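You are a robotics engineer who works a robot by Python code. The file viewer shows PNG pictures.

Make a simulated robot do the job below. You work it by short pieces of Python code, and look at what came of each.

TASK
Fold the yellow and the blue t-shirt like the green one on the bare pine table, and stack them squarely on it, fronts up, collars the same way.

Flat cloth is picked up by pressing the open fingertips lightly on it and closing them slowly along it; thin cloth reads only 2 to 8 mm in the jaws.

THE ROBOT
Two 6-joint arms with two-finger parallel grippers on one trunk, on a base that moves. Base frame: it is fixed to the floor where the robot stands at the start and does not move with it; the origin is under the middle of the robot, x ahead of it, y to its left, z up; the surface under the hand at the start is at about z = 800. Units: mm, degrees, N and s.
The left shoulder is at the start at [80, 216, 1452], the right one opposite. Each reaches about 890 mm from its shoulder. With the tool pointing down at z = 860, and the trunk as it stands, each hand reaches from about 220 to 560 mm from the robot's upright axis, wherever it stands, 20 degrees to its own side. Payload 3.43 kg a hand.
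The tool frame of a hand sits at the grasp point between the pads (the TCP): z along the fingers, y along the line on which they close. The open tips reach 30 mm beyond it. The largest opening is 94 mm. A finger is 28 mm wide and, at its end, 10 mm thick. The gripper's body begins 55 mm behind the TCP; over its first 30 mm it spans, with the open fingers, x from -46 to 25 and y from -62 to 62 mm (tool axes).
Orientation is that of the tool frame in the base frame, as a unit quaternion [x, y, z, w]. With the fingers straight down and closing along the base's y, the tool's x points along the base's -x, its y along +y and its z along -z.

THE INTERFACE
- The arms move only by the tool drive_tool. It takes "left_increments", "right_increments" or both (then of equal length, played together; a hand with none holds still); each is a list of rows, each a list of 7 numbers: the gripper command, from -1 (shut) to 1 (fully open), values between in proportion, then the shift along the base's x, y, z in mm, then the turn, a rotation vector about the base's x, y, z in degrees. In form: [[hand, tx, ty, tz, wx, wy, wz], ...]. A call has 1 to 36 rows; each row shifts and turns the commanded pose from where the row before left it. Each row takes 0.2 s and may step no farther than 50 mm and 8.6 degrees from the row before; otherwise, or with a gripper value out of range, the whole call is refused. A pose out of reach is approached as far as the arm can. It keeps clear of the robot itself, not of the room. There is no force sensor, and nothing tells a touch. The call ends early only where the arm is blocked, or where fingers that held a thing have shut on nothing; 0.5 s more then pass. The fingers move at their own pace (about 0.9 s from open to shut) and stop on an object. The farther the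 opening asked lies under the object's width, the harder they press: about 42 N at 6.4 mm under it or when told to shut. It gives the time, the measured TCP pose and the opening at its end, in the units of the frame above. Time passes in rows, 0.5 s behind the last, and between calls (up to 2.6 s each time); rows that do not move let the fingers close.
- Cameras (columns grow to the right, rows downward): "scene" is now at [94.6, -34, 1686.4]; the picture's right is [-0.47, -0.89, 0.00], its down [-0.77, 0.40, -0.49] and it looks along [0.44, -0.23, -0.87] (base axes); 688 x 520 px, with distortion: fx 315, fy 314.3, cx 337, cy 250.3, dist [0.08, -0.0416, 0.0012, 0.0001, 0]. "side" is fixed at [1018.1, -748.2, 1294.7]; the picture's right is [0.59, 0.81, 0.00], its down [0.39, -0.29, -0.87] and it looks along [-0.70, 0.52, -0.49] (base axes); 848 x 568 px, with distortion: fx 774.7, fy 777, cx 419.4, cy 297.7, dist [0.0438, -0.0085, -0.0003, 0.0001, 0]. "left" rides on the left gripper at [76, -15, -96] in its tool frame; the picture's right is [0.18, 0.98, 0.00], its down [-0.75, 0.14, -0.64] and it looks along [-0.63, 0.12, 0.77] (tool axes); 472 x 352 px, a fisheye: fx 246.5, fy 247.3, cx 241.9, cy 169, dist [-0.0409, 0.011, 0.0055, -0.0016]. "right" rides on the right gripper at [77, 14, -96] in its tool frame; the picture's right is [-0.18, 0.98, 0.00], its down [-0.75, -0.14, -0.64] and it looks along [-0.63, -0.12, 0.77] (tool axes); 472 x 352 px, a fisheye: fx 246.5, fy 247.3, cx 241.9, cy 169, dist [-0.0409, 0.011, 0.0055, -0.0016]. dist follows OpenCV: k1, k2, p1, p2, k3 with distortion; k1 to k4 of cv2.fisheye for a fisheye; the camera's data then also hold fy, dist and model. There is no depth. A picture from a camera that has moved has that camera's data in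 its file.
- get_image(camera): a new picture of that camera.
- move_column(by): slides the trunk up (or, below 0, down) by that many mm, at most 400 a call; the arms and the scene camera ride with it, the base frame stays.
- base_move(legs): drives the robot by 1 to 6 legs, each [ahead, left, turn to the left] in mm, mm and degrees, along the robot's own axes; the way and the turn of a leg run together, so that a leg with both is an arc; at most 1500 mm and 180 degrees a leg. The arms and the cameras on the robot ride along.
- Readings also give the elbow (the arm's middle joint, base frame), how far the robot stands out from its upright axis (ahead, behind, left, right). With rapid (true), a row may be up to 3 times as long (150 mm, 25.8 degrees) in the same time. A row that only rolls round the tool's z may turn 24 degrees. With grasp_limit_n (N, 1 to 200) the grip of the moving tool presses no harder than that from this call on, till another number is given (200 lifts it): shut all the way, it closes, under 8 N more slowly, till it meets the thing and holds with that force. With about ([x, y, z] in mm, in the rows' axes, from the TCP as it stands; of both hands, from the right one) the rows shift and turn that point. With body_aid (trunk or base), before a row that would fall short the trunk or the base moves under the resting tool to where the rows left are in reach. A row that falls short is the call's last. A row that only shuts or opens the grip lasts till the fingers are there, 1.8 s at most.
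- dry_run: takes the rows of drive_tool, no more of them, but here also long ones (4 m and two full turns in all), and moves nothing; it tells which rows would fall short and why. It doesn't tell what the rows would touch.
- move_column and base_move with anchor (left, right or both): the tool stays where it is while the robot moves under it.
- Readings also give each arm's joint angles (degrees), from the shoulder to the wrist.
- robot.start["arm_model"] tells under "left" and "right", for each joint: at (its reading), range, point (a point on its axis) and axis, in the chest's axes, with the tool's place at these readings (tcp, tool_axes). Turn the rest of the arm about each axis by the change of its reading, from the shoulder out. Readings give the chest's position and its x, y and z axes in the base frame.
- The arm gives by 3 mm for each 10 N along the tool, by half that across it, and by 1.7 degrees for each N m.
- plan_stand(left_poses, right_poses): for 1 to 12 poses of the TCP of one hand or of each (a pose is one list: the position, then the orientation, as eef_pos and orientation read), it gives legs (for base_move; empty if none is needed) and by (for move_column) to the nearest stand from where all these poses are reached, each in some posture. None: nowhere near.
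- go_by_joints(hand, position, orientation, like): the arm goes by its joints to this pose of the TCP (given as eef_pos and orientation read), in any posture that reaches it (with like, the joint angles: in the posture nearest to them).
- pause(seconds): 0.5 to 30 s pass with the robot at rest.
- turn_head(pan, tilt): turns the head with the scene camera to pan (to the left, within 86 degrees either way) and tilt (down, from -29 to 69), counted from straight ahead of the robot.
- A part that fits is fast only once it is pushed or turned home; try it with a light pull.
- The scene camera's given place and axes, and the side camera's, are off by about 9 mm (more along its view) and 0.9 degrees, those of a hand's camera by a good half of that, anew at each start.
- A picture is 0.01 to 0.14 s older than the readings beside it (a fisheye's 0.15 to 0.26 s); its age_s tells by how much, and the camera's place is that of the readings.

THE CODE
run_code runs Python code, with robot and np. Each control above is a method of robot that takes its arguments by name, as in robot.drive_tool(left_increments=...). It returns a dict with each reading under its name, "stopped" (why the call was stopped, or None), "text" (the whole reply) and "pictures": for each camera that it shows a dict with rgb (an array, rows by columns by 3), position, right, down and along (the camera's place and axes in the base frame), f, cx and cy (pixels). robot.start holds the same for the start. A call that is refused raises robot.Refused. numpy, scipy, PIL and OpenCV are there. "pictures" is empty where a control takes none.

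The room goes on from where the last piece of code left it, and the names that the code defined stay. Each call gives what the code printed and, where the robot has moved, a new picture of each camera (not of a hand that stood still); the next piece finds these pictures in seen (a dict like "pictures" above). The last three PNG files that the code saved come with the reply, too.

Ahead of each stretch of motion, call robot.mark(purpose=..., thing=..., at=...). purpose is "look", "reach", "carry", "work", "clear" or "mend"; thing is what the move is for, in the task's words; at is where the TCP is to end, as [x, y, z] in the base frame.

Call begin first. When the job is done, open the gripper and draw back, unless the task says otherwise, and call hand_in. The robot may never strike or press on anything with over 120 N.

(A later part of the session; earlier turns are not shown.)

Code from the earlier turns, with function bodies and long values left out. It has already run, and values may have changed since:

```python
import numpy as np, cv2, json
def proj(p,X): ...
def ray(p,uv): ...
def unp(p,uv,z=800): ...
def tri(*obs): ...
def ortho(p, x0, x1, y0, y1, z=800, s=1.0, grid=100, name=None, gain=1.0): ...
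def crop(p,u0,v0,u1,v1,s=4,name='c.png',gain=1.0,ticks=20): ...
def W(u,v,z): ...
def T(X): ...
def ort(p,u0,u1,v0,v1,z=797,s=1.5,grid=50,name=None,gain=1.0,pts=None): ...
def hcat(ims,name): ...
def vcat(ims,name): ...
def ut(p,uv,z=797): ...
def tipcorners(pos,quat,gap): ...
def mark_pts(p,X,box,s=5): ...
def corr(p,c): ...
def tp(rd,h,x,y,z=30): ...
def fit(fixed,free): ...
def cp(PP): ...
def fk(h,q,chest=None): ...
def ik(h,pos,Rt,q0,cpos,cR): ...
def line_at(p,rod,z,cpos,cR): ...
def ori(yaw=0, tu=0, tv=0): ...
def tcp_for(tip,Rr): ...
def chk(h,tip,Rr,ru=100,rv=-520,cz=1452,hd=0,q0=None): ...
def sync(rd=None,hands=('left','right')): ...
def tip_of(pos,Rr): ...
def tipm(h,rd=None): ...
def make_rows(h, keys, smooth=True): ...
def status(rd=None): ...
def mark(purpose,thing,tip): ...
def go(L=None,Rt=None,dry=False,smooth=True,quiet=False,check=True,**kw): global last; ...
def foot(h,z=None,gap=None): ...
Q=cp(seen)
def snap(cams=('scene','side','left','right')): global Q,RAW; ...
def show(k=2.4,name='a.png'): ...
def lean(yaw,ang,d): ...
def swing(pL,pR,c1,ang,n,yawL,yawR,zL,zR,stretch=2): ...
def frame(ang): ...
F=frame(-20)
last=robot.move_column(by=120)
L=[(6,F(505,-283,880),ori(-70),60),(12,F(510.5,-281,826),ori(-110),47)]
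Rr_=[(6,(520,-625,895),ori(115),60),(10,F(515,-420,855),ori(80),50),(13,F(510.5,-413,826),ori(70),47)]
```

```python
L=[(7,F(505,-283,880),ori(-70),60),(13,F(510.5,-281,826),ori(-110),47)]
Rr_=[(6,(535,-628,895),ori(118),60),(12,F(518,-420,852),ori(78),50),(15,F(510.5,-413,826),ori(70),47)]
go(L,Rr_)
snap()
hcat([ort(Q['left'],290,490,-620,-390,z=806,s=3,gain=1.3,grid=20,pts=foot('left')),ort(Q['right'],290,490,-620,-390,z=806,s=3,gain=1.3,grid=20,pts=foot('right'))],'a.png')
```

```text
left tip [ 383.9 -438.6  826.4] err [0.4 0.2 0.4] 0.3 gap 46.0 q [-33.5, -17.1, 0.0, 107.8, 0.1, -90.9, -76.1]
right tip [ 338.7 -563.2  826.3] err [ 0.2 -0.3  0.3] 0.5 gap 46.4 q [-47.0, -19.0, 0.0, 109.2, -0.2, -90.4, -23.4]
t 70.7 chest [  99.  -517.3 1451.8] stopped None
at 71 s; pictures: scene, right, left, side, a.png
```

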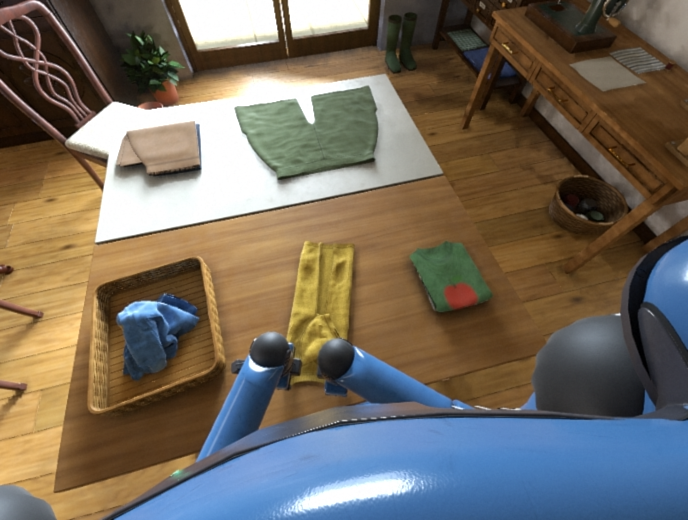

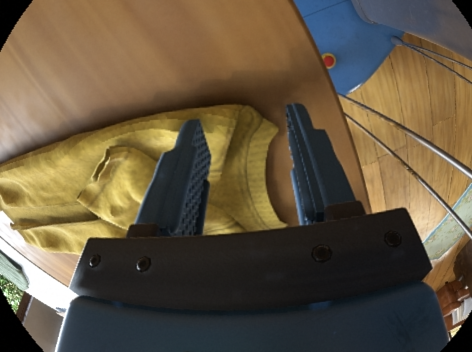

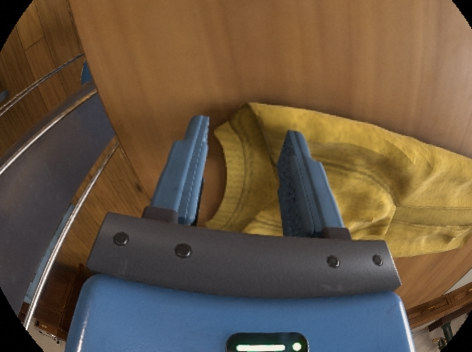

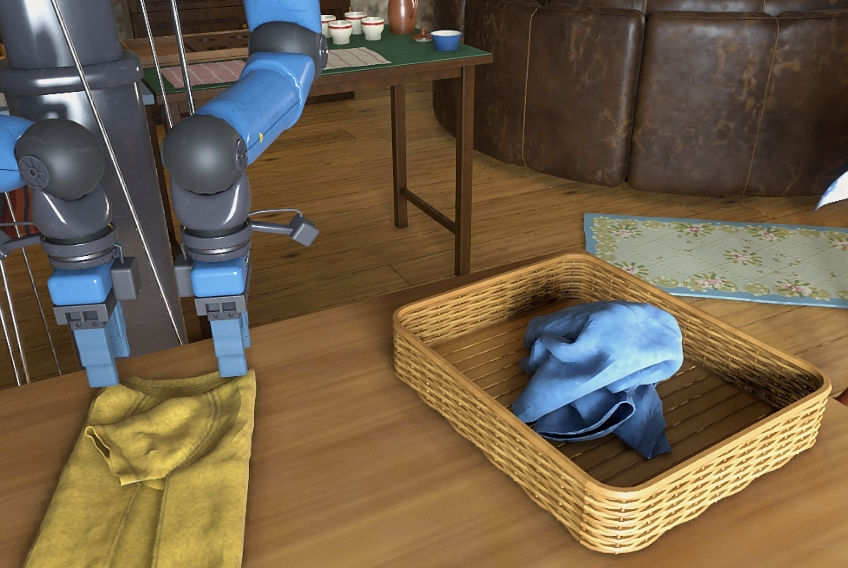

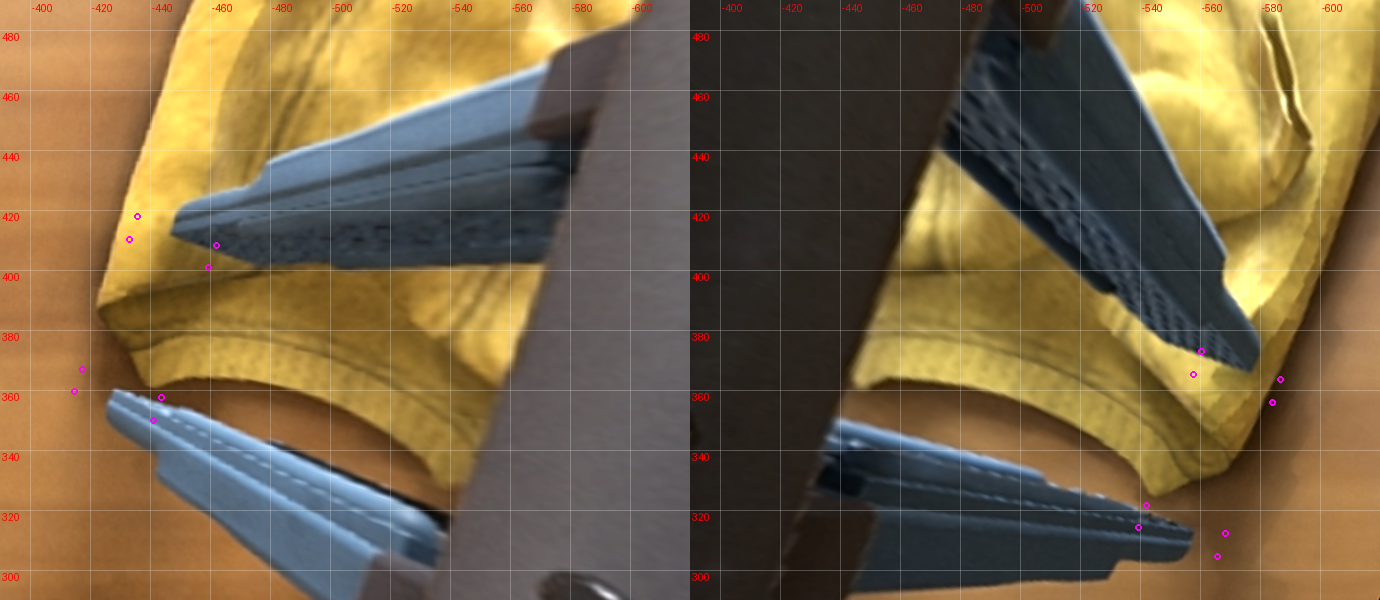

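```python
def pinch(specs,**kw):
    # specs: {hand:(edge-side centre (u,v), inward dir (u,v), yaw, gap, z of the inner finger's touch, lean)}
    K={}
    for h,(c,d,yaw,g,zi,tl) in specs.items():
        c=np.array(c[:2],float); d=np.array(d,float); d/=np.linalg.norm(d); o=lean(yaw,tl,d); s=np.sin(np.radians(tl))
        def at(gg): return (*(c+d*(g-gg)/2*0.92),zi-1.7-gg/2*s)
        n=int(np.ceil((g-14)/7))
        K[h]=[(2,(*c,zi+5),o,g),(3,at(g),o,g),(4,at(g-1),o,g-5),(4+n,at(18),o,13),(5+n,at(11),o,0),(6+n,at(5),o,0),(7+n,at(2),o,0),(8+n,None,o,0)]
    return go(K.get('left'),K.get('right'),smooth=False,**kw)
da=np.array(F(1,0,0)[:2]); da=np.array([np.cos(np.radians(-20)),np.sin(np.radians(-20))])
mark('reach','yellow t-shirt',F(531,-281,803))
pinch({'left':(F(510,-281,0),da,-110,47,805,5),'right':(F(510,-410,0),da,70,47,805,5)})
if min(last['left_finger_gap'],last['right_finger_gap'])>1.5:
    mark('carry','yellow t-shirt',F(550,-281,880))
    go([(4,F(548,-281,880),lean(-110,14,da),0)],[(4,F(548,-410,880),lean(70,14,da),0)])
snap(); show()
crop(Q['side'],0,280,340,568,s=3,name='b.png')
```

```text
left tip [ 402.5 -445.8  805.1] err [ 0.1 -0.4  1.9] 0.4 gap 4.0 q [-33.8, -16.5, 0.0, 103.3, -1.3, -82.5, -75.8]
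right tip [ 358.8 -566.4  804.4] err [0.1 0.4 1.2] 0.5 gap 3.2 q [-47.4, -18.2, 0.0, 104.5, -4.8, -84.2, -22.7]
t 78.6 chest [  98.3 -517.3 1451.8] stopped None
left tip [ 419.6 -451.   880.4] err [1.  0.5 0.4] 0.3 gap 3.6 q [-34.6, -20.3, 0.0, 118.7, -3.4, -85.1, -75.2]
right tip [ 374.9 -572.6  880.2] err [0.2 0.2 0.2] 0.3 gap 3.2 q [-51.7, -20.1, 0.0, 118.4, -13.4, -93.8, -20.2]
t 79.9 chest [  99.  -517.1 1451.8] stopped None
at 80 s; pictures: scene, right, left, side, a.png, b.png
```

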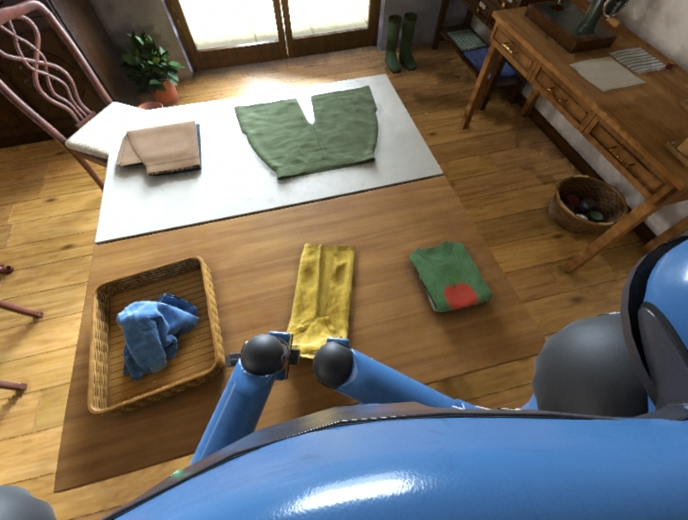

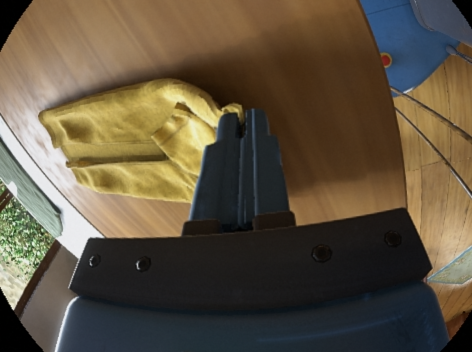

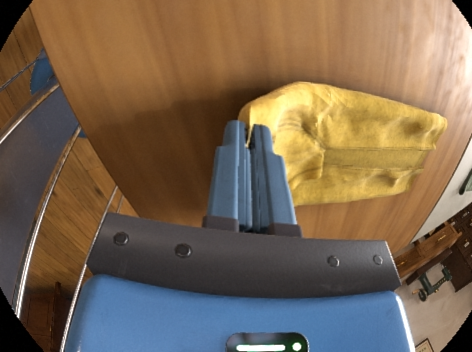

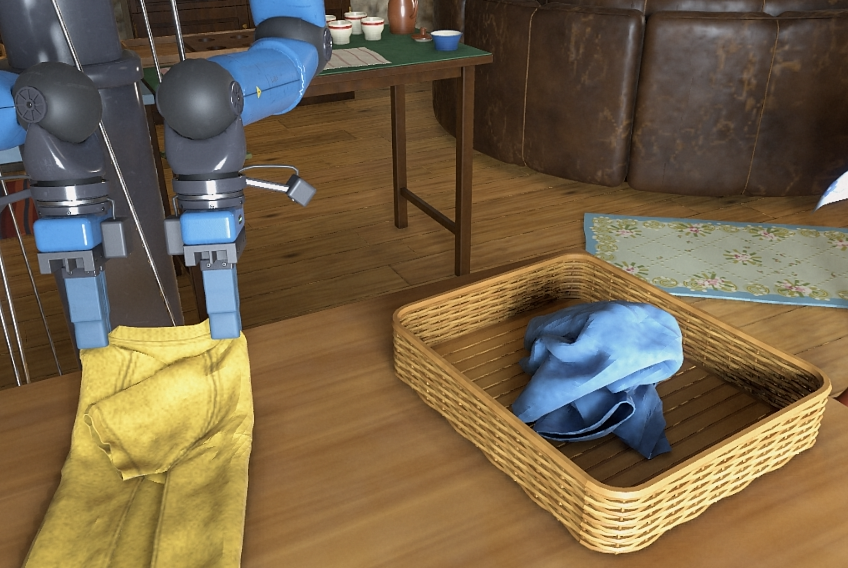

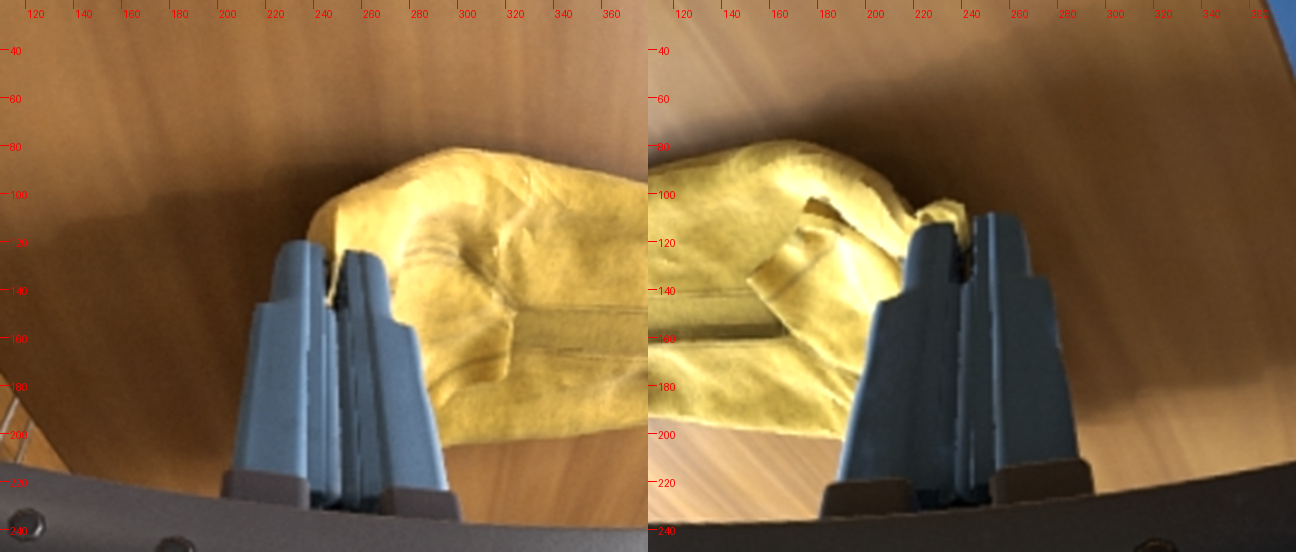

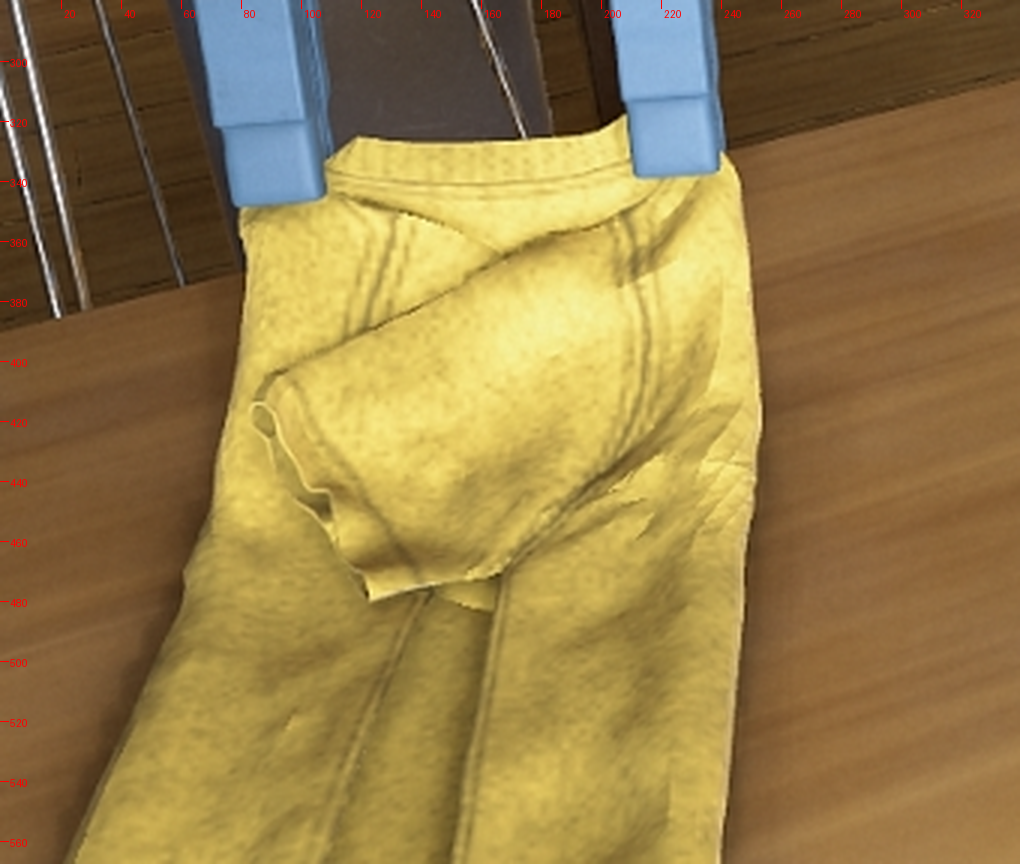

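```python
def pair(keys,w):
    # keys: (row,(u,v,z) of the middle, frame angle, lean along the frame's ahead, gap[, width])
    L=[];Rr=[]
    for k in keys:
        n,c,ang,tl,g=k[:5]; ww=k[5] if len(k)>5 else w
        a=np.array([np.cos(np.radians(ang)),np.sin(np.radians(ang))]); b=np.array([-a[1],a[0]]); c=np.array(c,float)
        L.append((n,(*(c[:2]+b*ww/2),c[2]),lean(ang-90,tl,a),g)); Rr.append((n,(*(c[:2]-b*ww/2),c[2]),lean(ang+90,tl,a),g))
    return L,Rr
L,Rr_=pair([(5,(480,-540,1000),-16,35,0),(10,(560,-555,1130),-9,55,0),(16,(610,-560,1262),0,68,0)],129)
mark('carry','yellow t-shirt',(610,-495,1262))
go(L,Rr_)
```

```text
Traceback (most recent call last):
  File "code42", line 12, in <module>
    go(L,Rr_)
    ~~^^^^^^^
  File "code15", line 14, in go
    if 'would fall short' in txt: raise RuntimeError(txt)
                                  ^^^^^^^^^^^^^^^^^^^^^^^
RuntimeError: right hand would fall short: row 15, 16 (row 15: joint 3 at its end (1 is at the shoulder); short by 8.0 mm and 1.0 degrees; the last pose is in reach with the trunk moved by 50.0 mm; with body_aid the robot looks for a place from which the rows are in reach)
at 80 s; pictures: scene, side
```

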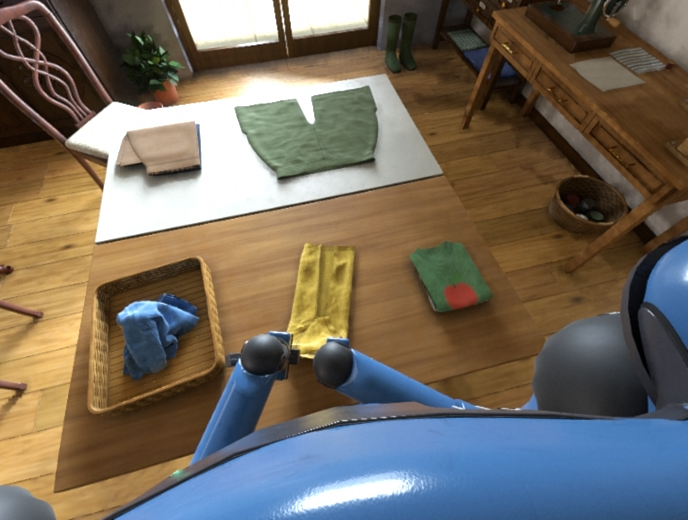

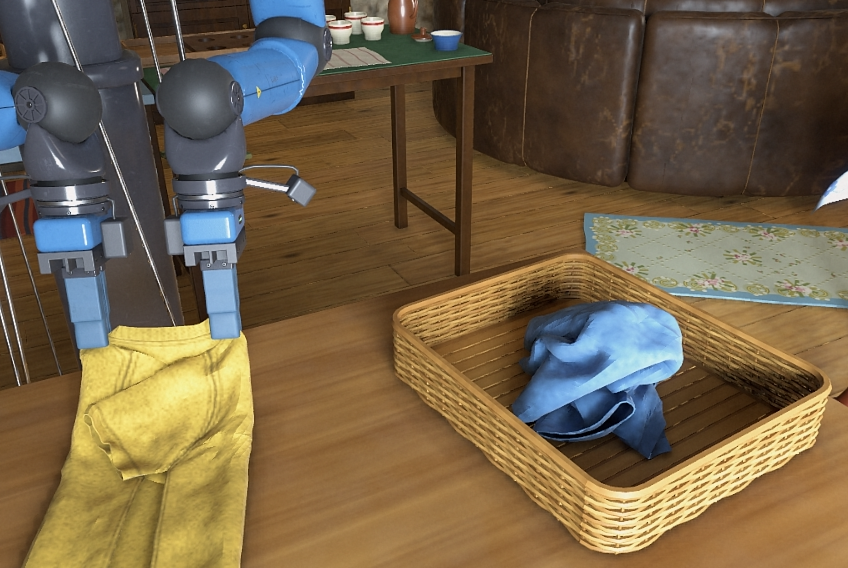

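```python
def okrange(c,ru,rv,cz,w=129,tls=range(-40,101,10)):
    out=[]
    for tl in tls:
        L,Rr=pair([(1,c,0,tl,0)],w); ok=True
        for h,k in(('left',L[0]),('right',Rr[0])):
            q,e,el=chk(h,k[1],k[2],ru=ru,rv=rv,cz=cz,q0=[-20 if h=='left' else -20,10,0,100,0,-80,-70])
            if e>1 or q[3]>145.5 or q[5]<-113.5 or q[3]<15: ok=False
        if ok: out.append(tl)
    return (out[0],out[-1]) if out else None
for rv,cz in((-880,1452),(-920,1452),(-920,1400),(-920,1505)):
    print(rv,cz,[(c[0],c[2],okrange(c,95,rv,cz)) for c in[(680,-960,1262),(640,-960,1230),(560,-960,1140),(480,-960,1060),(440,-960,1020),(540,-960,990),(610,-960,900),(620,-960,850)]])
```

```text
-880 1452 [(680, 1262, (50, 100)), (640, 1230, (50, 100)), (560, 1140, (40, 100)), (480, 1060, (50, 100)), (440, 1020, (20, 100)), (540, 990, (10, 100)), (610, 900, (-20, 100)), (620, 850, (-10, 90))]
-920 1452 [(680, 1262, (50, 100)), (640, 1230, (50, 100)), (560, 1140, (40, 100)), (480, 1060, (30, 100)), (440, 1020, (20, 100)), (540, 990, (10, 100)), (610, 900, (-30, 100)), (620, 850, (-20, 90))]
-920 1400 [(680, 1262, (60, 100)), (640, 1230, (60, 100)), (560, 1140, (80, 100)), (480, 1060, (70, 100)), (440, 1020, (60, 100)), (540, 990, (20, 100)), (610, 900, (0, 100)), (620, 850, (-20, 100))]
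-920 1505 [(680, 1262, (40, 100)), (640, 1230, (40, 100)), (560, 1140, (30, 100)), (480, 1060, (20, 100)), (440, 1020, (10, 100)), (540, 990, (0, 100)), (610, 900, (-20, 90)), (620, 850, (-10, 80))]
at 80 s; pictures: none, as the robot has not moved
```

```python
L,Rr_=pair([(5,(490,-535,995),-16,33,0),(10,(585,-550,1120),-9,48,0),(16,(665,-555,1262),0,58,0)],129)
mark('carry','yellow t-shirt',(665,-490,1262))
go(L,Rr_)
```

```text
left tip [ 666.  -490.  1261.8] err [ 1.1  0.5 -0.1] 0.2 gap 3.6 q [-33.1, 20.3, 0.0, 131.5, -27.9, -97.8, -74.7]
right tip [ 665.9 -619.1 1262.3] err [0.8 0.6 0.3] 0.3 gap 3.2 q [-22.0, 16.8, 0.0, 137.8, -18.9, -98.1, -80.9]
t 83.9 chest [  99.5 -517.2 1451.8] stopped None
at 84 s; pictures: scene, right, left, side
```

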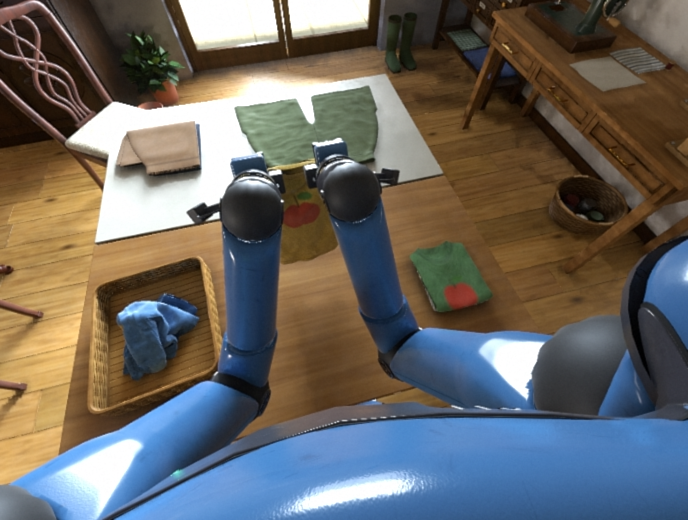

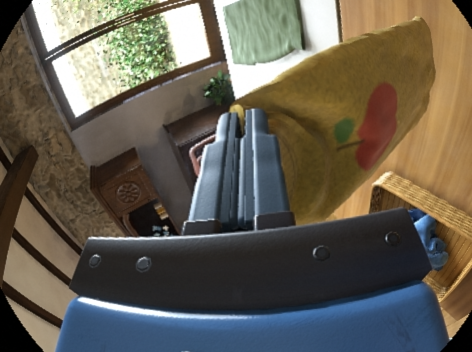

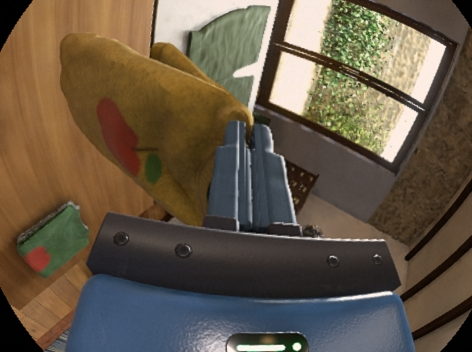

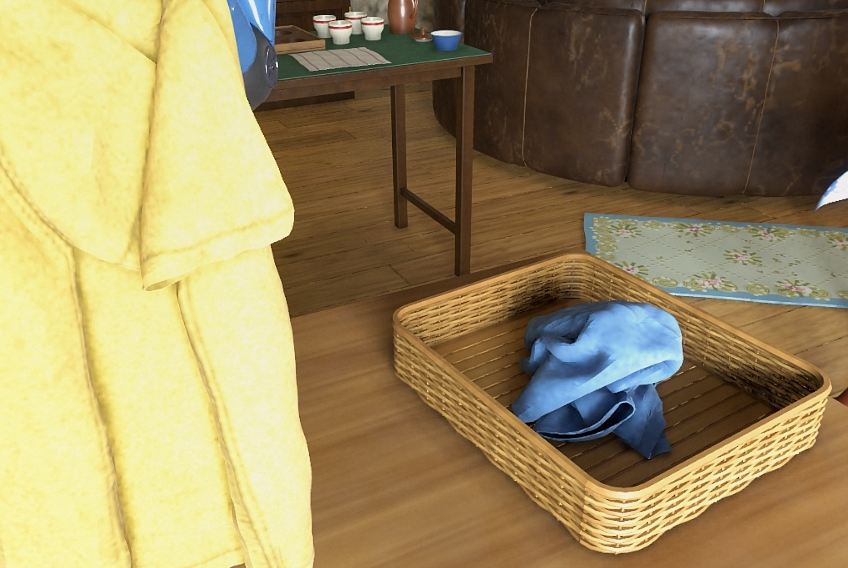

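```python
snap()
hcat([crop(Q['left'],40,10,290,250,s=2.8,name=None,gain=1.4),crop(Q['right'],200,0,460,250,s=2.7,name=None,gain=1.4)],'a.png')
im=Q['side']['rgb'][:,:340].astype(float); im=np.clip((im-110)*1.7,0,255).astype(np.uint8)
q=dict(Q['side']); q['rgb']=im
hcat([crop(q,0,0,340,568,s=1.8,name=None),crop(Q['scene'],240,140,380,280,s=5,name=None,gain=1.4)],'b.png')
```

```text
at 87 s; pictures: a.png, b.png
```

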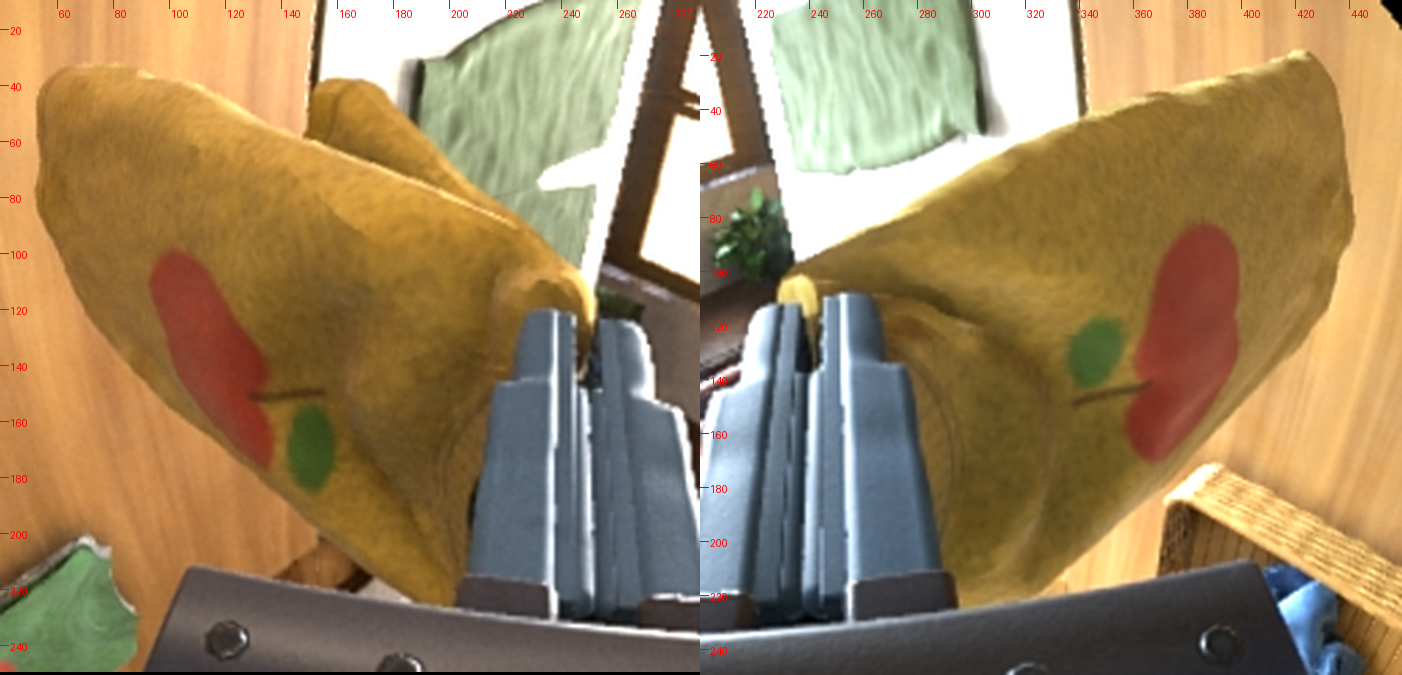

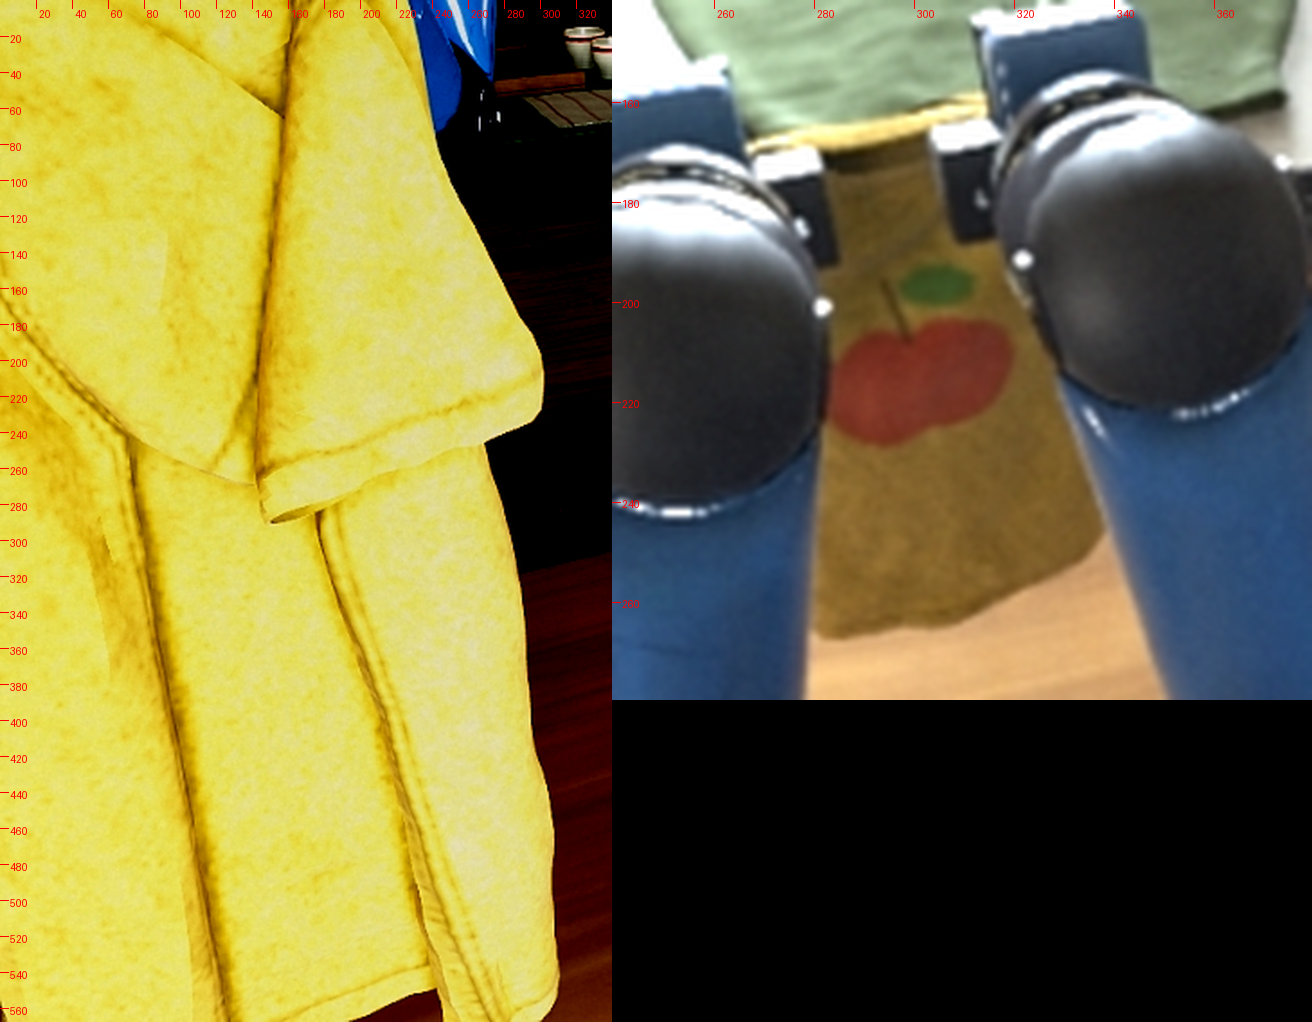

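```python
for a in[(298,230),(299,200),(150,289)]:
    for b in[(170,39),(153,40),(148,57)]:
        X,e=tri((Q['side'],a),(Q['left'],b)); print(a,b,T(X),e)
print('hem left');
for b in[(57,36),(65,33),(53,45)]:
    X,e=tri((Q['side'],(309,545)),(Q['left'],b)); print(b,T(X),e)
X,e=tri((Q['scene'],(281,266)),(Q['left'],(56,38)),(Q['right'],(441,82))); print(T(X),e)
X,e=tri((Q['scene'],(337,247)),(Q['right'],(424,19))); print(T(X),e)
X,e=tri((Q['scene'],(299,207.5)),(Q['right'],(366,142)),(Q['left'],(130,151))); print('apple',T(X),e)
print(ut(Q['scene'],[(281,266),(308,264),(336,249)],862))
```

```text
(298, 230) (170, 39) [ 732.7 -460.8 1119.2] [0.8, 0.8]
(298, 230) (153, 40) [ 715.8 -458.3 1112. ] [1.8, 1.8]
(298, 230) (148, 57) [ 712.5 -466.9 1112.6] [11.1, 11.1]
(299, 200) (170, 39) [ 720.9 -456.1 1132.1] [0.5, 0.5]
(299, 200) (153, 40) [ 704.8 -453.6 1125.8] [2.9, 2.9]
(299, 200) (148, 57) [ 701.6 -461.7 1126.4] [11.6, 11.6]
(150, 289) (170, 39) [ 747.1 -505.5 1102.4] [40.7, 40.7]
(150, 289) (153, 40) [ 728.5 -504.7 1093.2] [39.7, 39.7]
(150, 289) (148, 57) [ 725.3 -515.1 1091.3] [29.4, 29.4]
hem left
(57, 36) [ 695.8 -468.6  846.6] [4.3, 4.3]
(65, 33) [ 707.6 -468.5  857.9] [1.0, 1.0]
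(53, 45) [ 690.  -475.8  844.2] [12.8, 12.8]
[ 716.9 -490.7  760.4] [31.9, 3.0, 34.7]
[ 717.7 -656.   844.9] [1.6, 1.6]
apple [ 659.8 -557.4 1142.9] [1.0, 0.4, 1.0]
[[ 684.  -474.6  862. ]
 [ 669.7 -554.7  862. ]
 [ 699.7 -649.8  862. ]]
at 87 s; pictures: none, as the robot has not moved
```

```python
L,Rr_=pair([(4,(745,-540,1215),0,56,0),(7,(700,-535,1140),0,50,0),(11,(585,-530,1022),0,38,0),(15,(465,-530,900),0,26,0),(19,(385,-530,818),0,18,0)],130)
mark('mend','yellow t-shirt',(385,-465,818))
go(L,Rr_)
snap()
ort(Q['scene'],280,850,-800,-250,z=810,s=1.7,name='a.png')
crop(Q['side'],0,280,340,568,s=3,name='b.png')
```

```text
left tip [ 385.  -464.5  817.9] err [ 0.1  0.5 -0.1] 0.1 gap 3.6 q [-50.7, -22.3, 0.0, 107.9, -14.5, -74.6, -36.7]
right tip [ 385.1 -594.6  818.7] err [-0.1  0.5  0.7] 0.6 gap 3.2 q [-46.5, -25.1, 0.0, 109.8, -14.0, -72.4, -41.0]
t 91.9 chest [  98.7 -517.  1451.9] stopped None
at 92 s; pictures: scene, right, left, side, a.png, b.png
```

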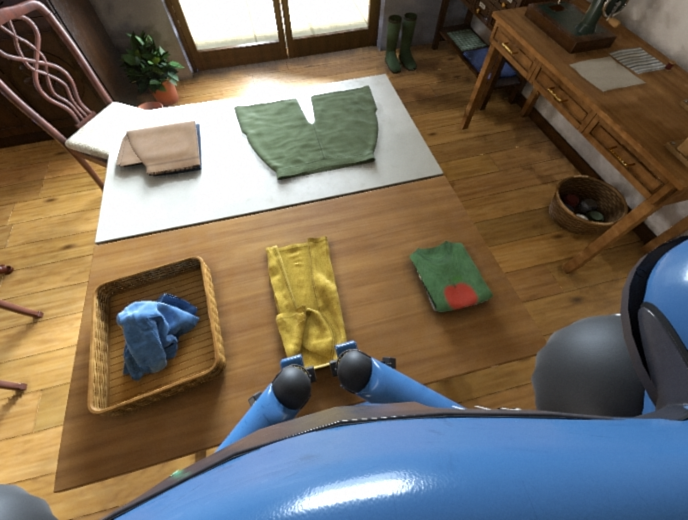

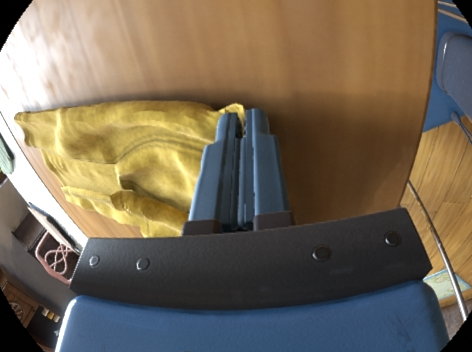

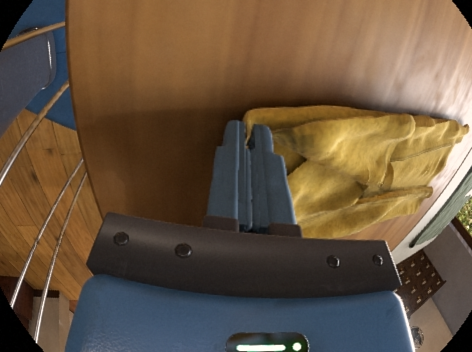

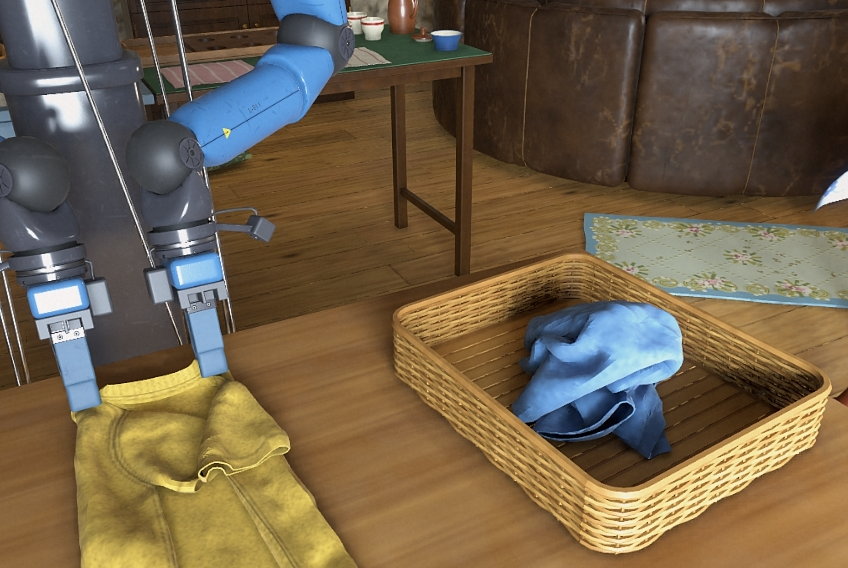

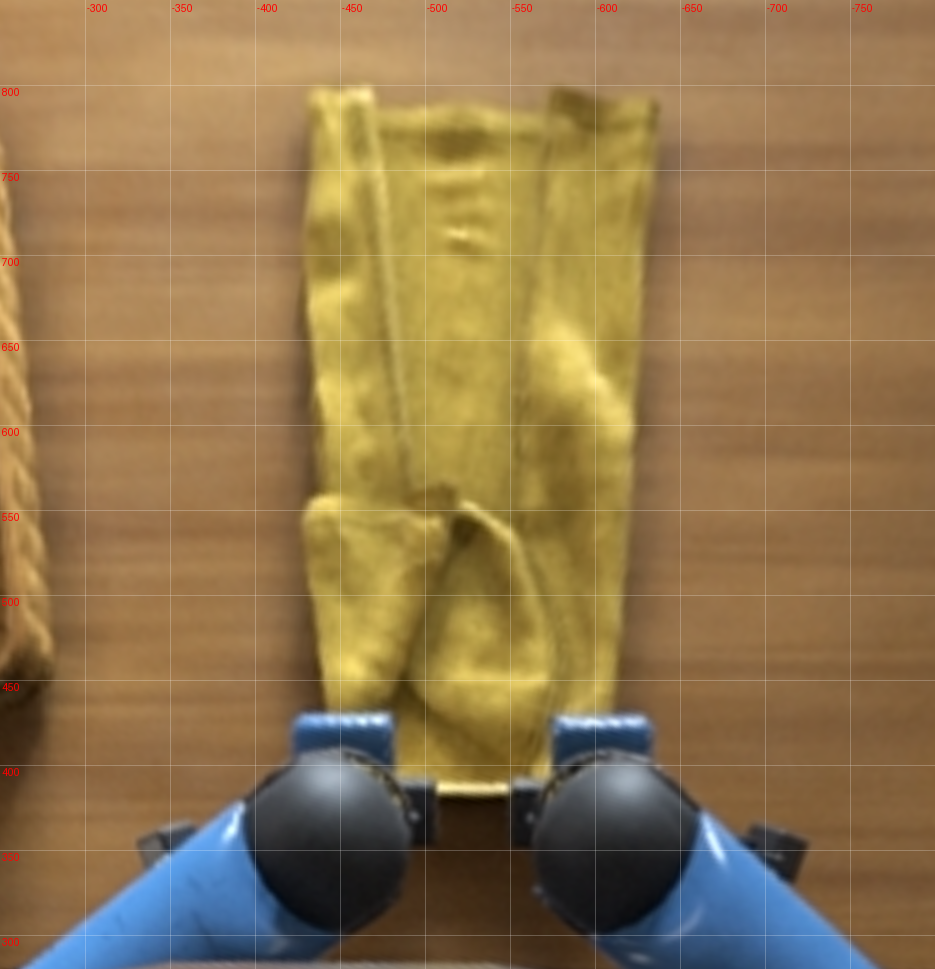

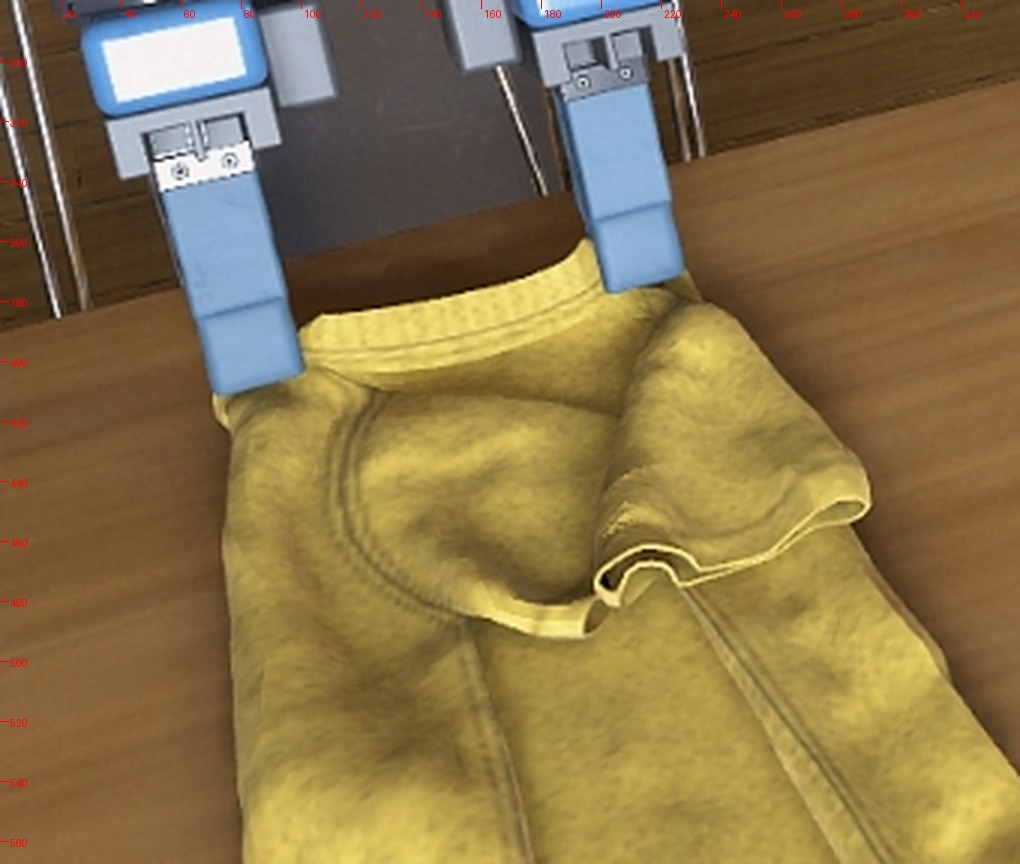

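```python
mark('clear','yellow t-shirt',(355,-465,850))
L=[(1,(383,-465,811),None,0),(3,(381,-465,811),None,20),(6,(352,-465,814),ori(-90,6),24),(9,(372,-455,865),ori(-72,4),34),(17,(520,-440,862),ori(-5),38)]
Rr_=[(1,(383,-595,811),None,0),(3,(381,-595,811),None,20),(6,(352,-595,814),ori(90,6),24),(9,(372,-620,865),ori(90,6),34),(17,(520,-740,870),ori(90,8),38)]
go(L,Rr_)
snap()
hcat([ort(Q['scene'],300,850,-700,-350,z=810,s=1.8),ort(Q['left'],400,700,-640,-380,z=815,s=3.3,pts=foot('left'),grid=20)],'a.png')
crop(Q['side'],0,280,340,568,s=3,name='b.png')
```

```text
left tip [ 520.5 -439.7  862.4] err [0.5 0.3 0.4] 0.2 gap 37.2 q [-21.9, 1.9, 0.0, 95.9, 0.0, -97.8, 17.2]
right tip [ 520.2 -739.3  870.1] err [0.2 0.7 0.1] 0.1 gap 37.2 q [1.0, -7.4, 0.0, 106.8, 0.2, -91.2, -91.2]
t 96.5 chest [  98.4 -517.  1451.8] stopped None
at 97 s; pictures: scene, right, left, side, a.png, b.png
```

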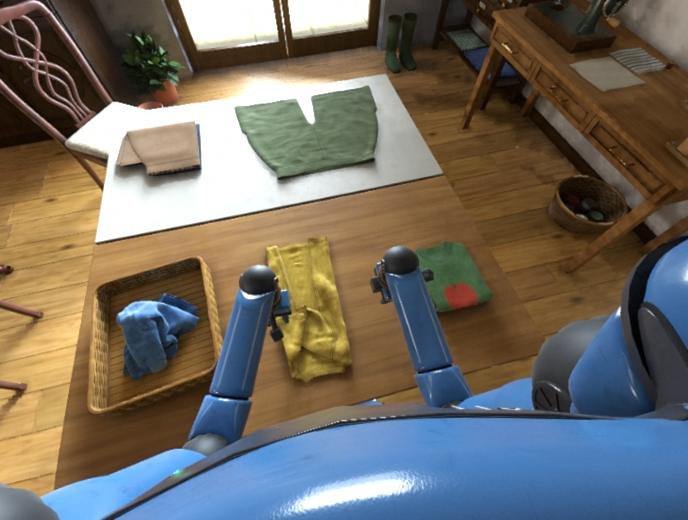

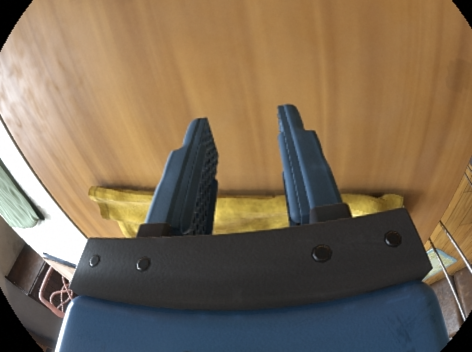

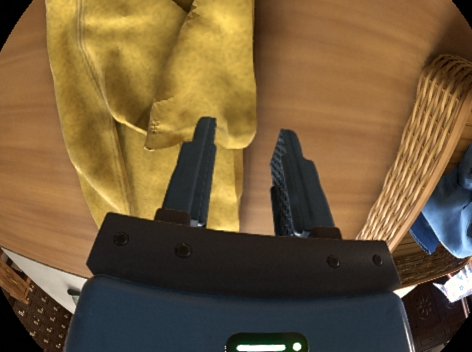

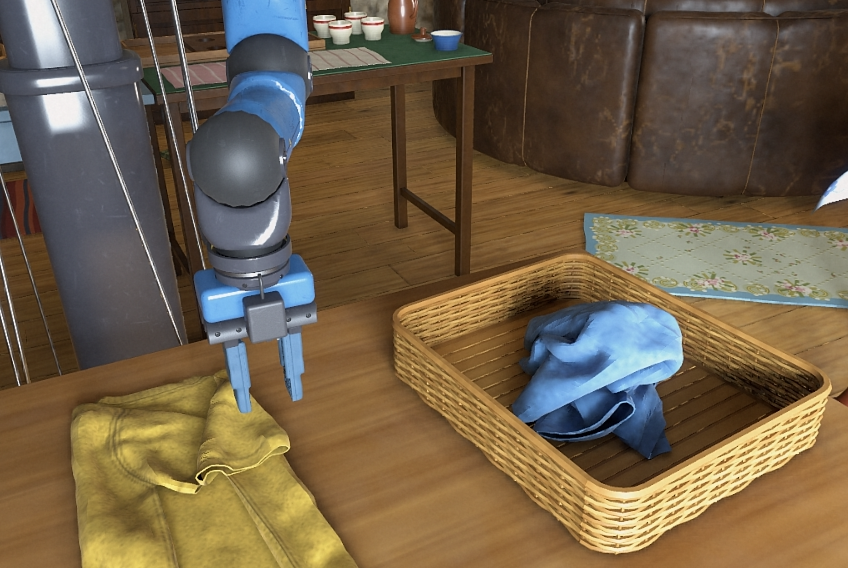

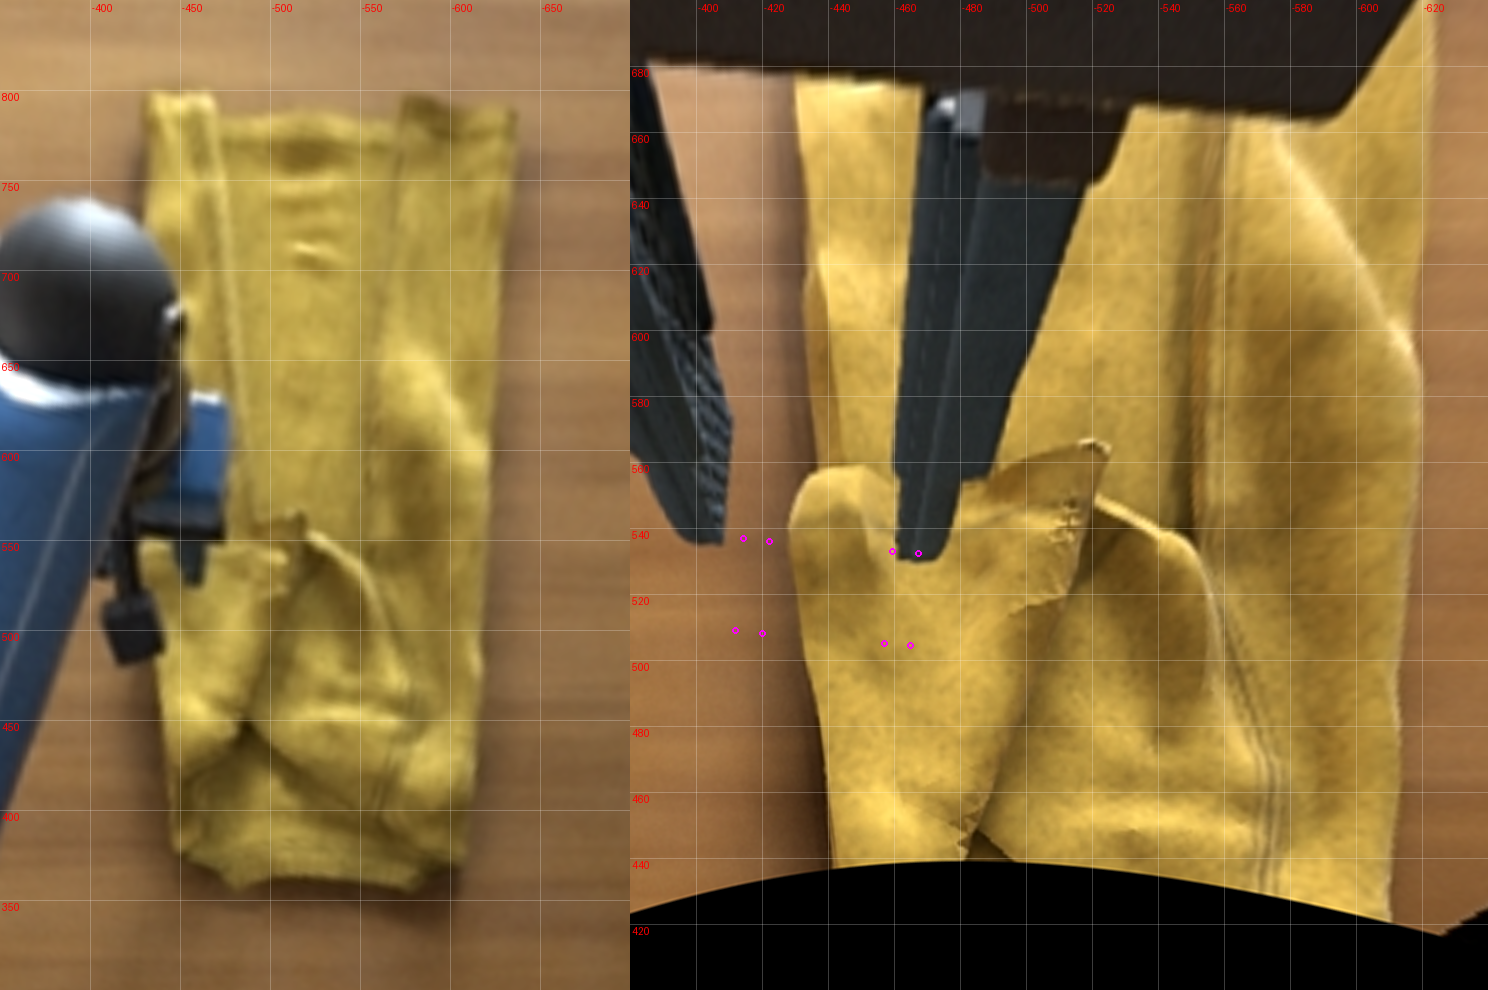

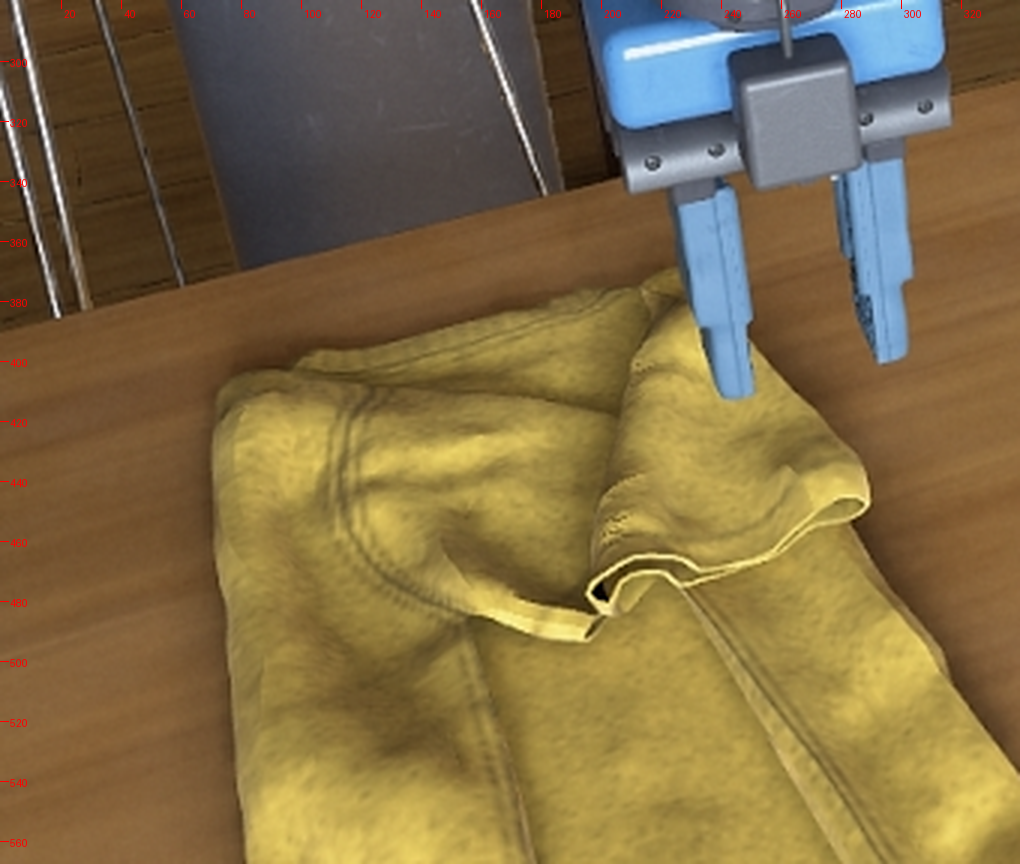

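```python
def inv_ort(p,u,v,z): return proj(p,W(u,v,z))
for nm,sp,(u,v) in[('G',(289,448),(553,-432)),('H',(197,478),(565,-524)),('cuffmid',(228,474),(553,-485))]:
    uv=inv_ort(Q['left'],u,v,815); X,e=tri((Q['side'],sp),(Q['left'],uv)); print(nm,T(X),e)
```

```text
G [ 549.6 -432.8  820.2] [0.2, 0.2]
H [ 557.  -519.6  825.8] [0.3, 0.3]
cuffmid [ 552.5 -488.7  814.7] [3.7, 3.7]
at 97 s; pictures: none, as the robot has not moved
```

```python
mark('mend','yellow t-shirt',(531,-441,811))
go([(3,(531,-441,822),ori(0),38),(4,(531,-441,811),None,38),(5,(531,-441,810.5),None,30),(7,(531,-440.5,810.5),None,14),(8,(531,-440,810.5),None,0),(9,(531,-440.5,810.5),None,0),(10,None,None,0)],smooth=False)
if last['left_finger_gap']>1.5:
    go([(3,(526,-458,852),ori(0,0,10),0)])
snap()
hcat([crop(Q['left'],60,0,330,250,s=2.6,name=None),crop(Q['side'],40,300,340,568,s=2.4,name=None)],'a.png')
```

```text
left tip [ 531.9 -440.3  811.1] err [1.1 0.2 0.6] 0.4 gap 4.0 q [-21.2, 4.2, 0.0, 84.0, 0.1, -88.5, 21.5]
right tip [ 520.3 -739.3  869.8] err [ 0.3  0.7 -0.2] 0.1 gap 37.2 q [1.0, -7.5, 0.0, 106.8, 0.1, -91.2, -91.1]
t 104.2 chest [  99.  -517.3 1451.8] stopped None
left tip [ 526.3 -458.1  852.2] err [ 0.4 -0.   0.3] 0.3 gap 4.0 q [-29.3, 6.8, 0.0, 87.6, -8.6, -99.4, 28.6]
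right tip [ 520.5 -739.4  869.8] err [ 0.4  0.7 -0.2] 0.1 gap 37.2 q [1.0, -7.5, 0.0, 106.8, 0.1, -91.2, -91.1]
t 105.3 chest [  99.2 -517.5 1451.8] stopped None
at 105 s; pictures: scene, left, side, a.png
```

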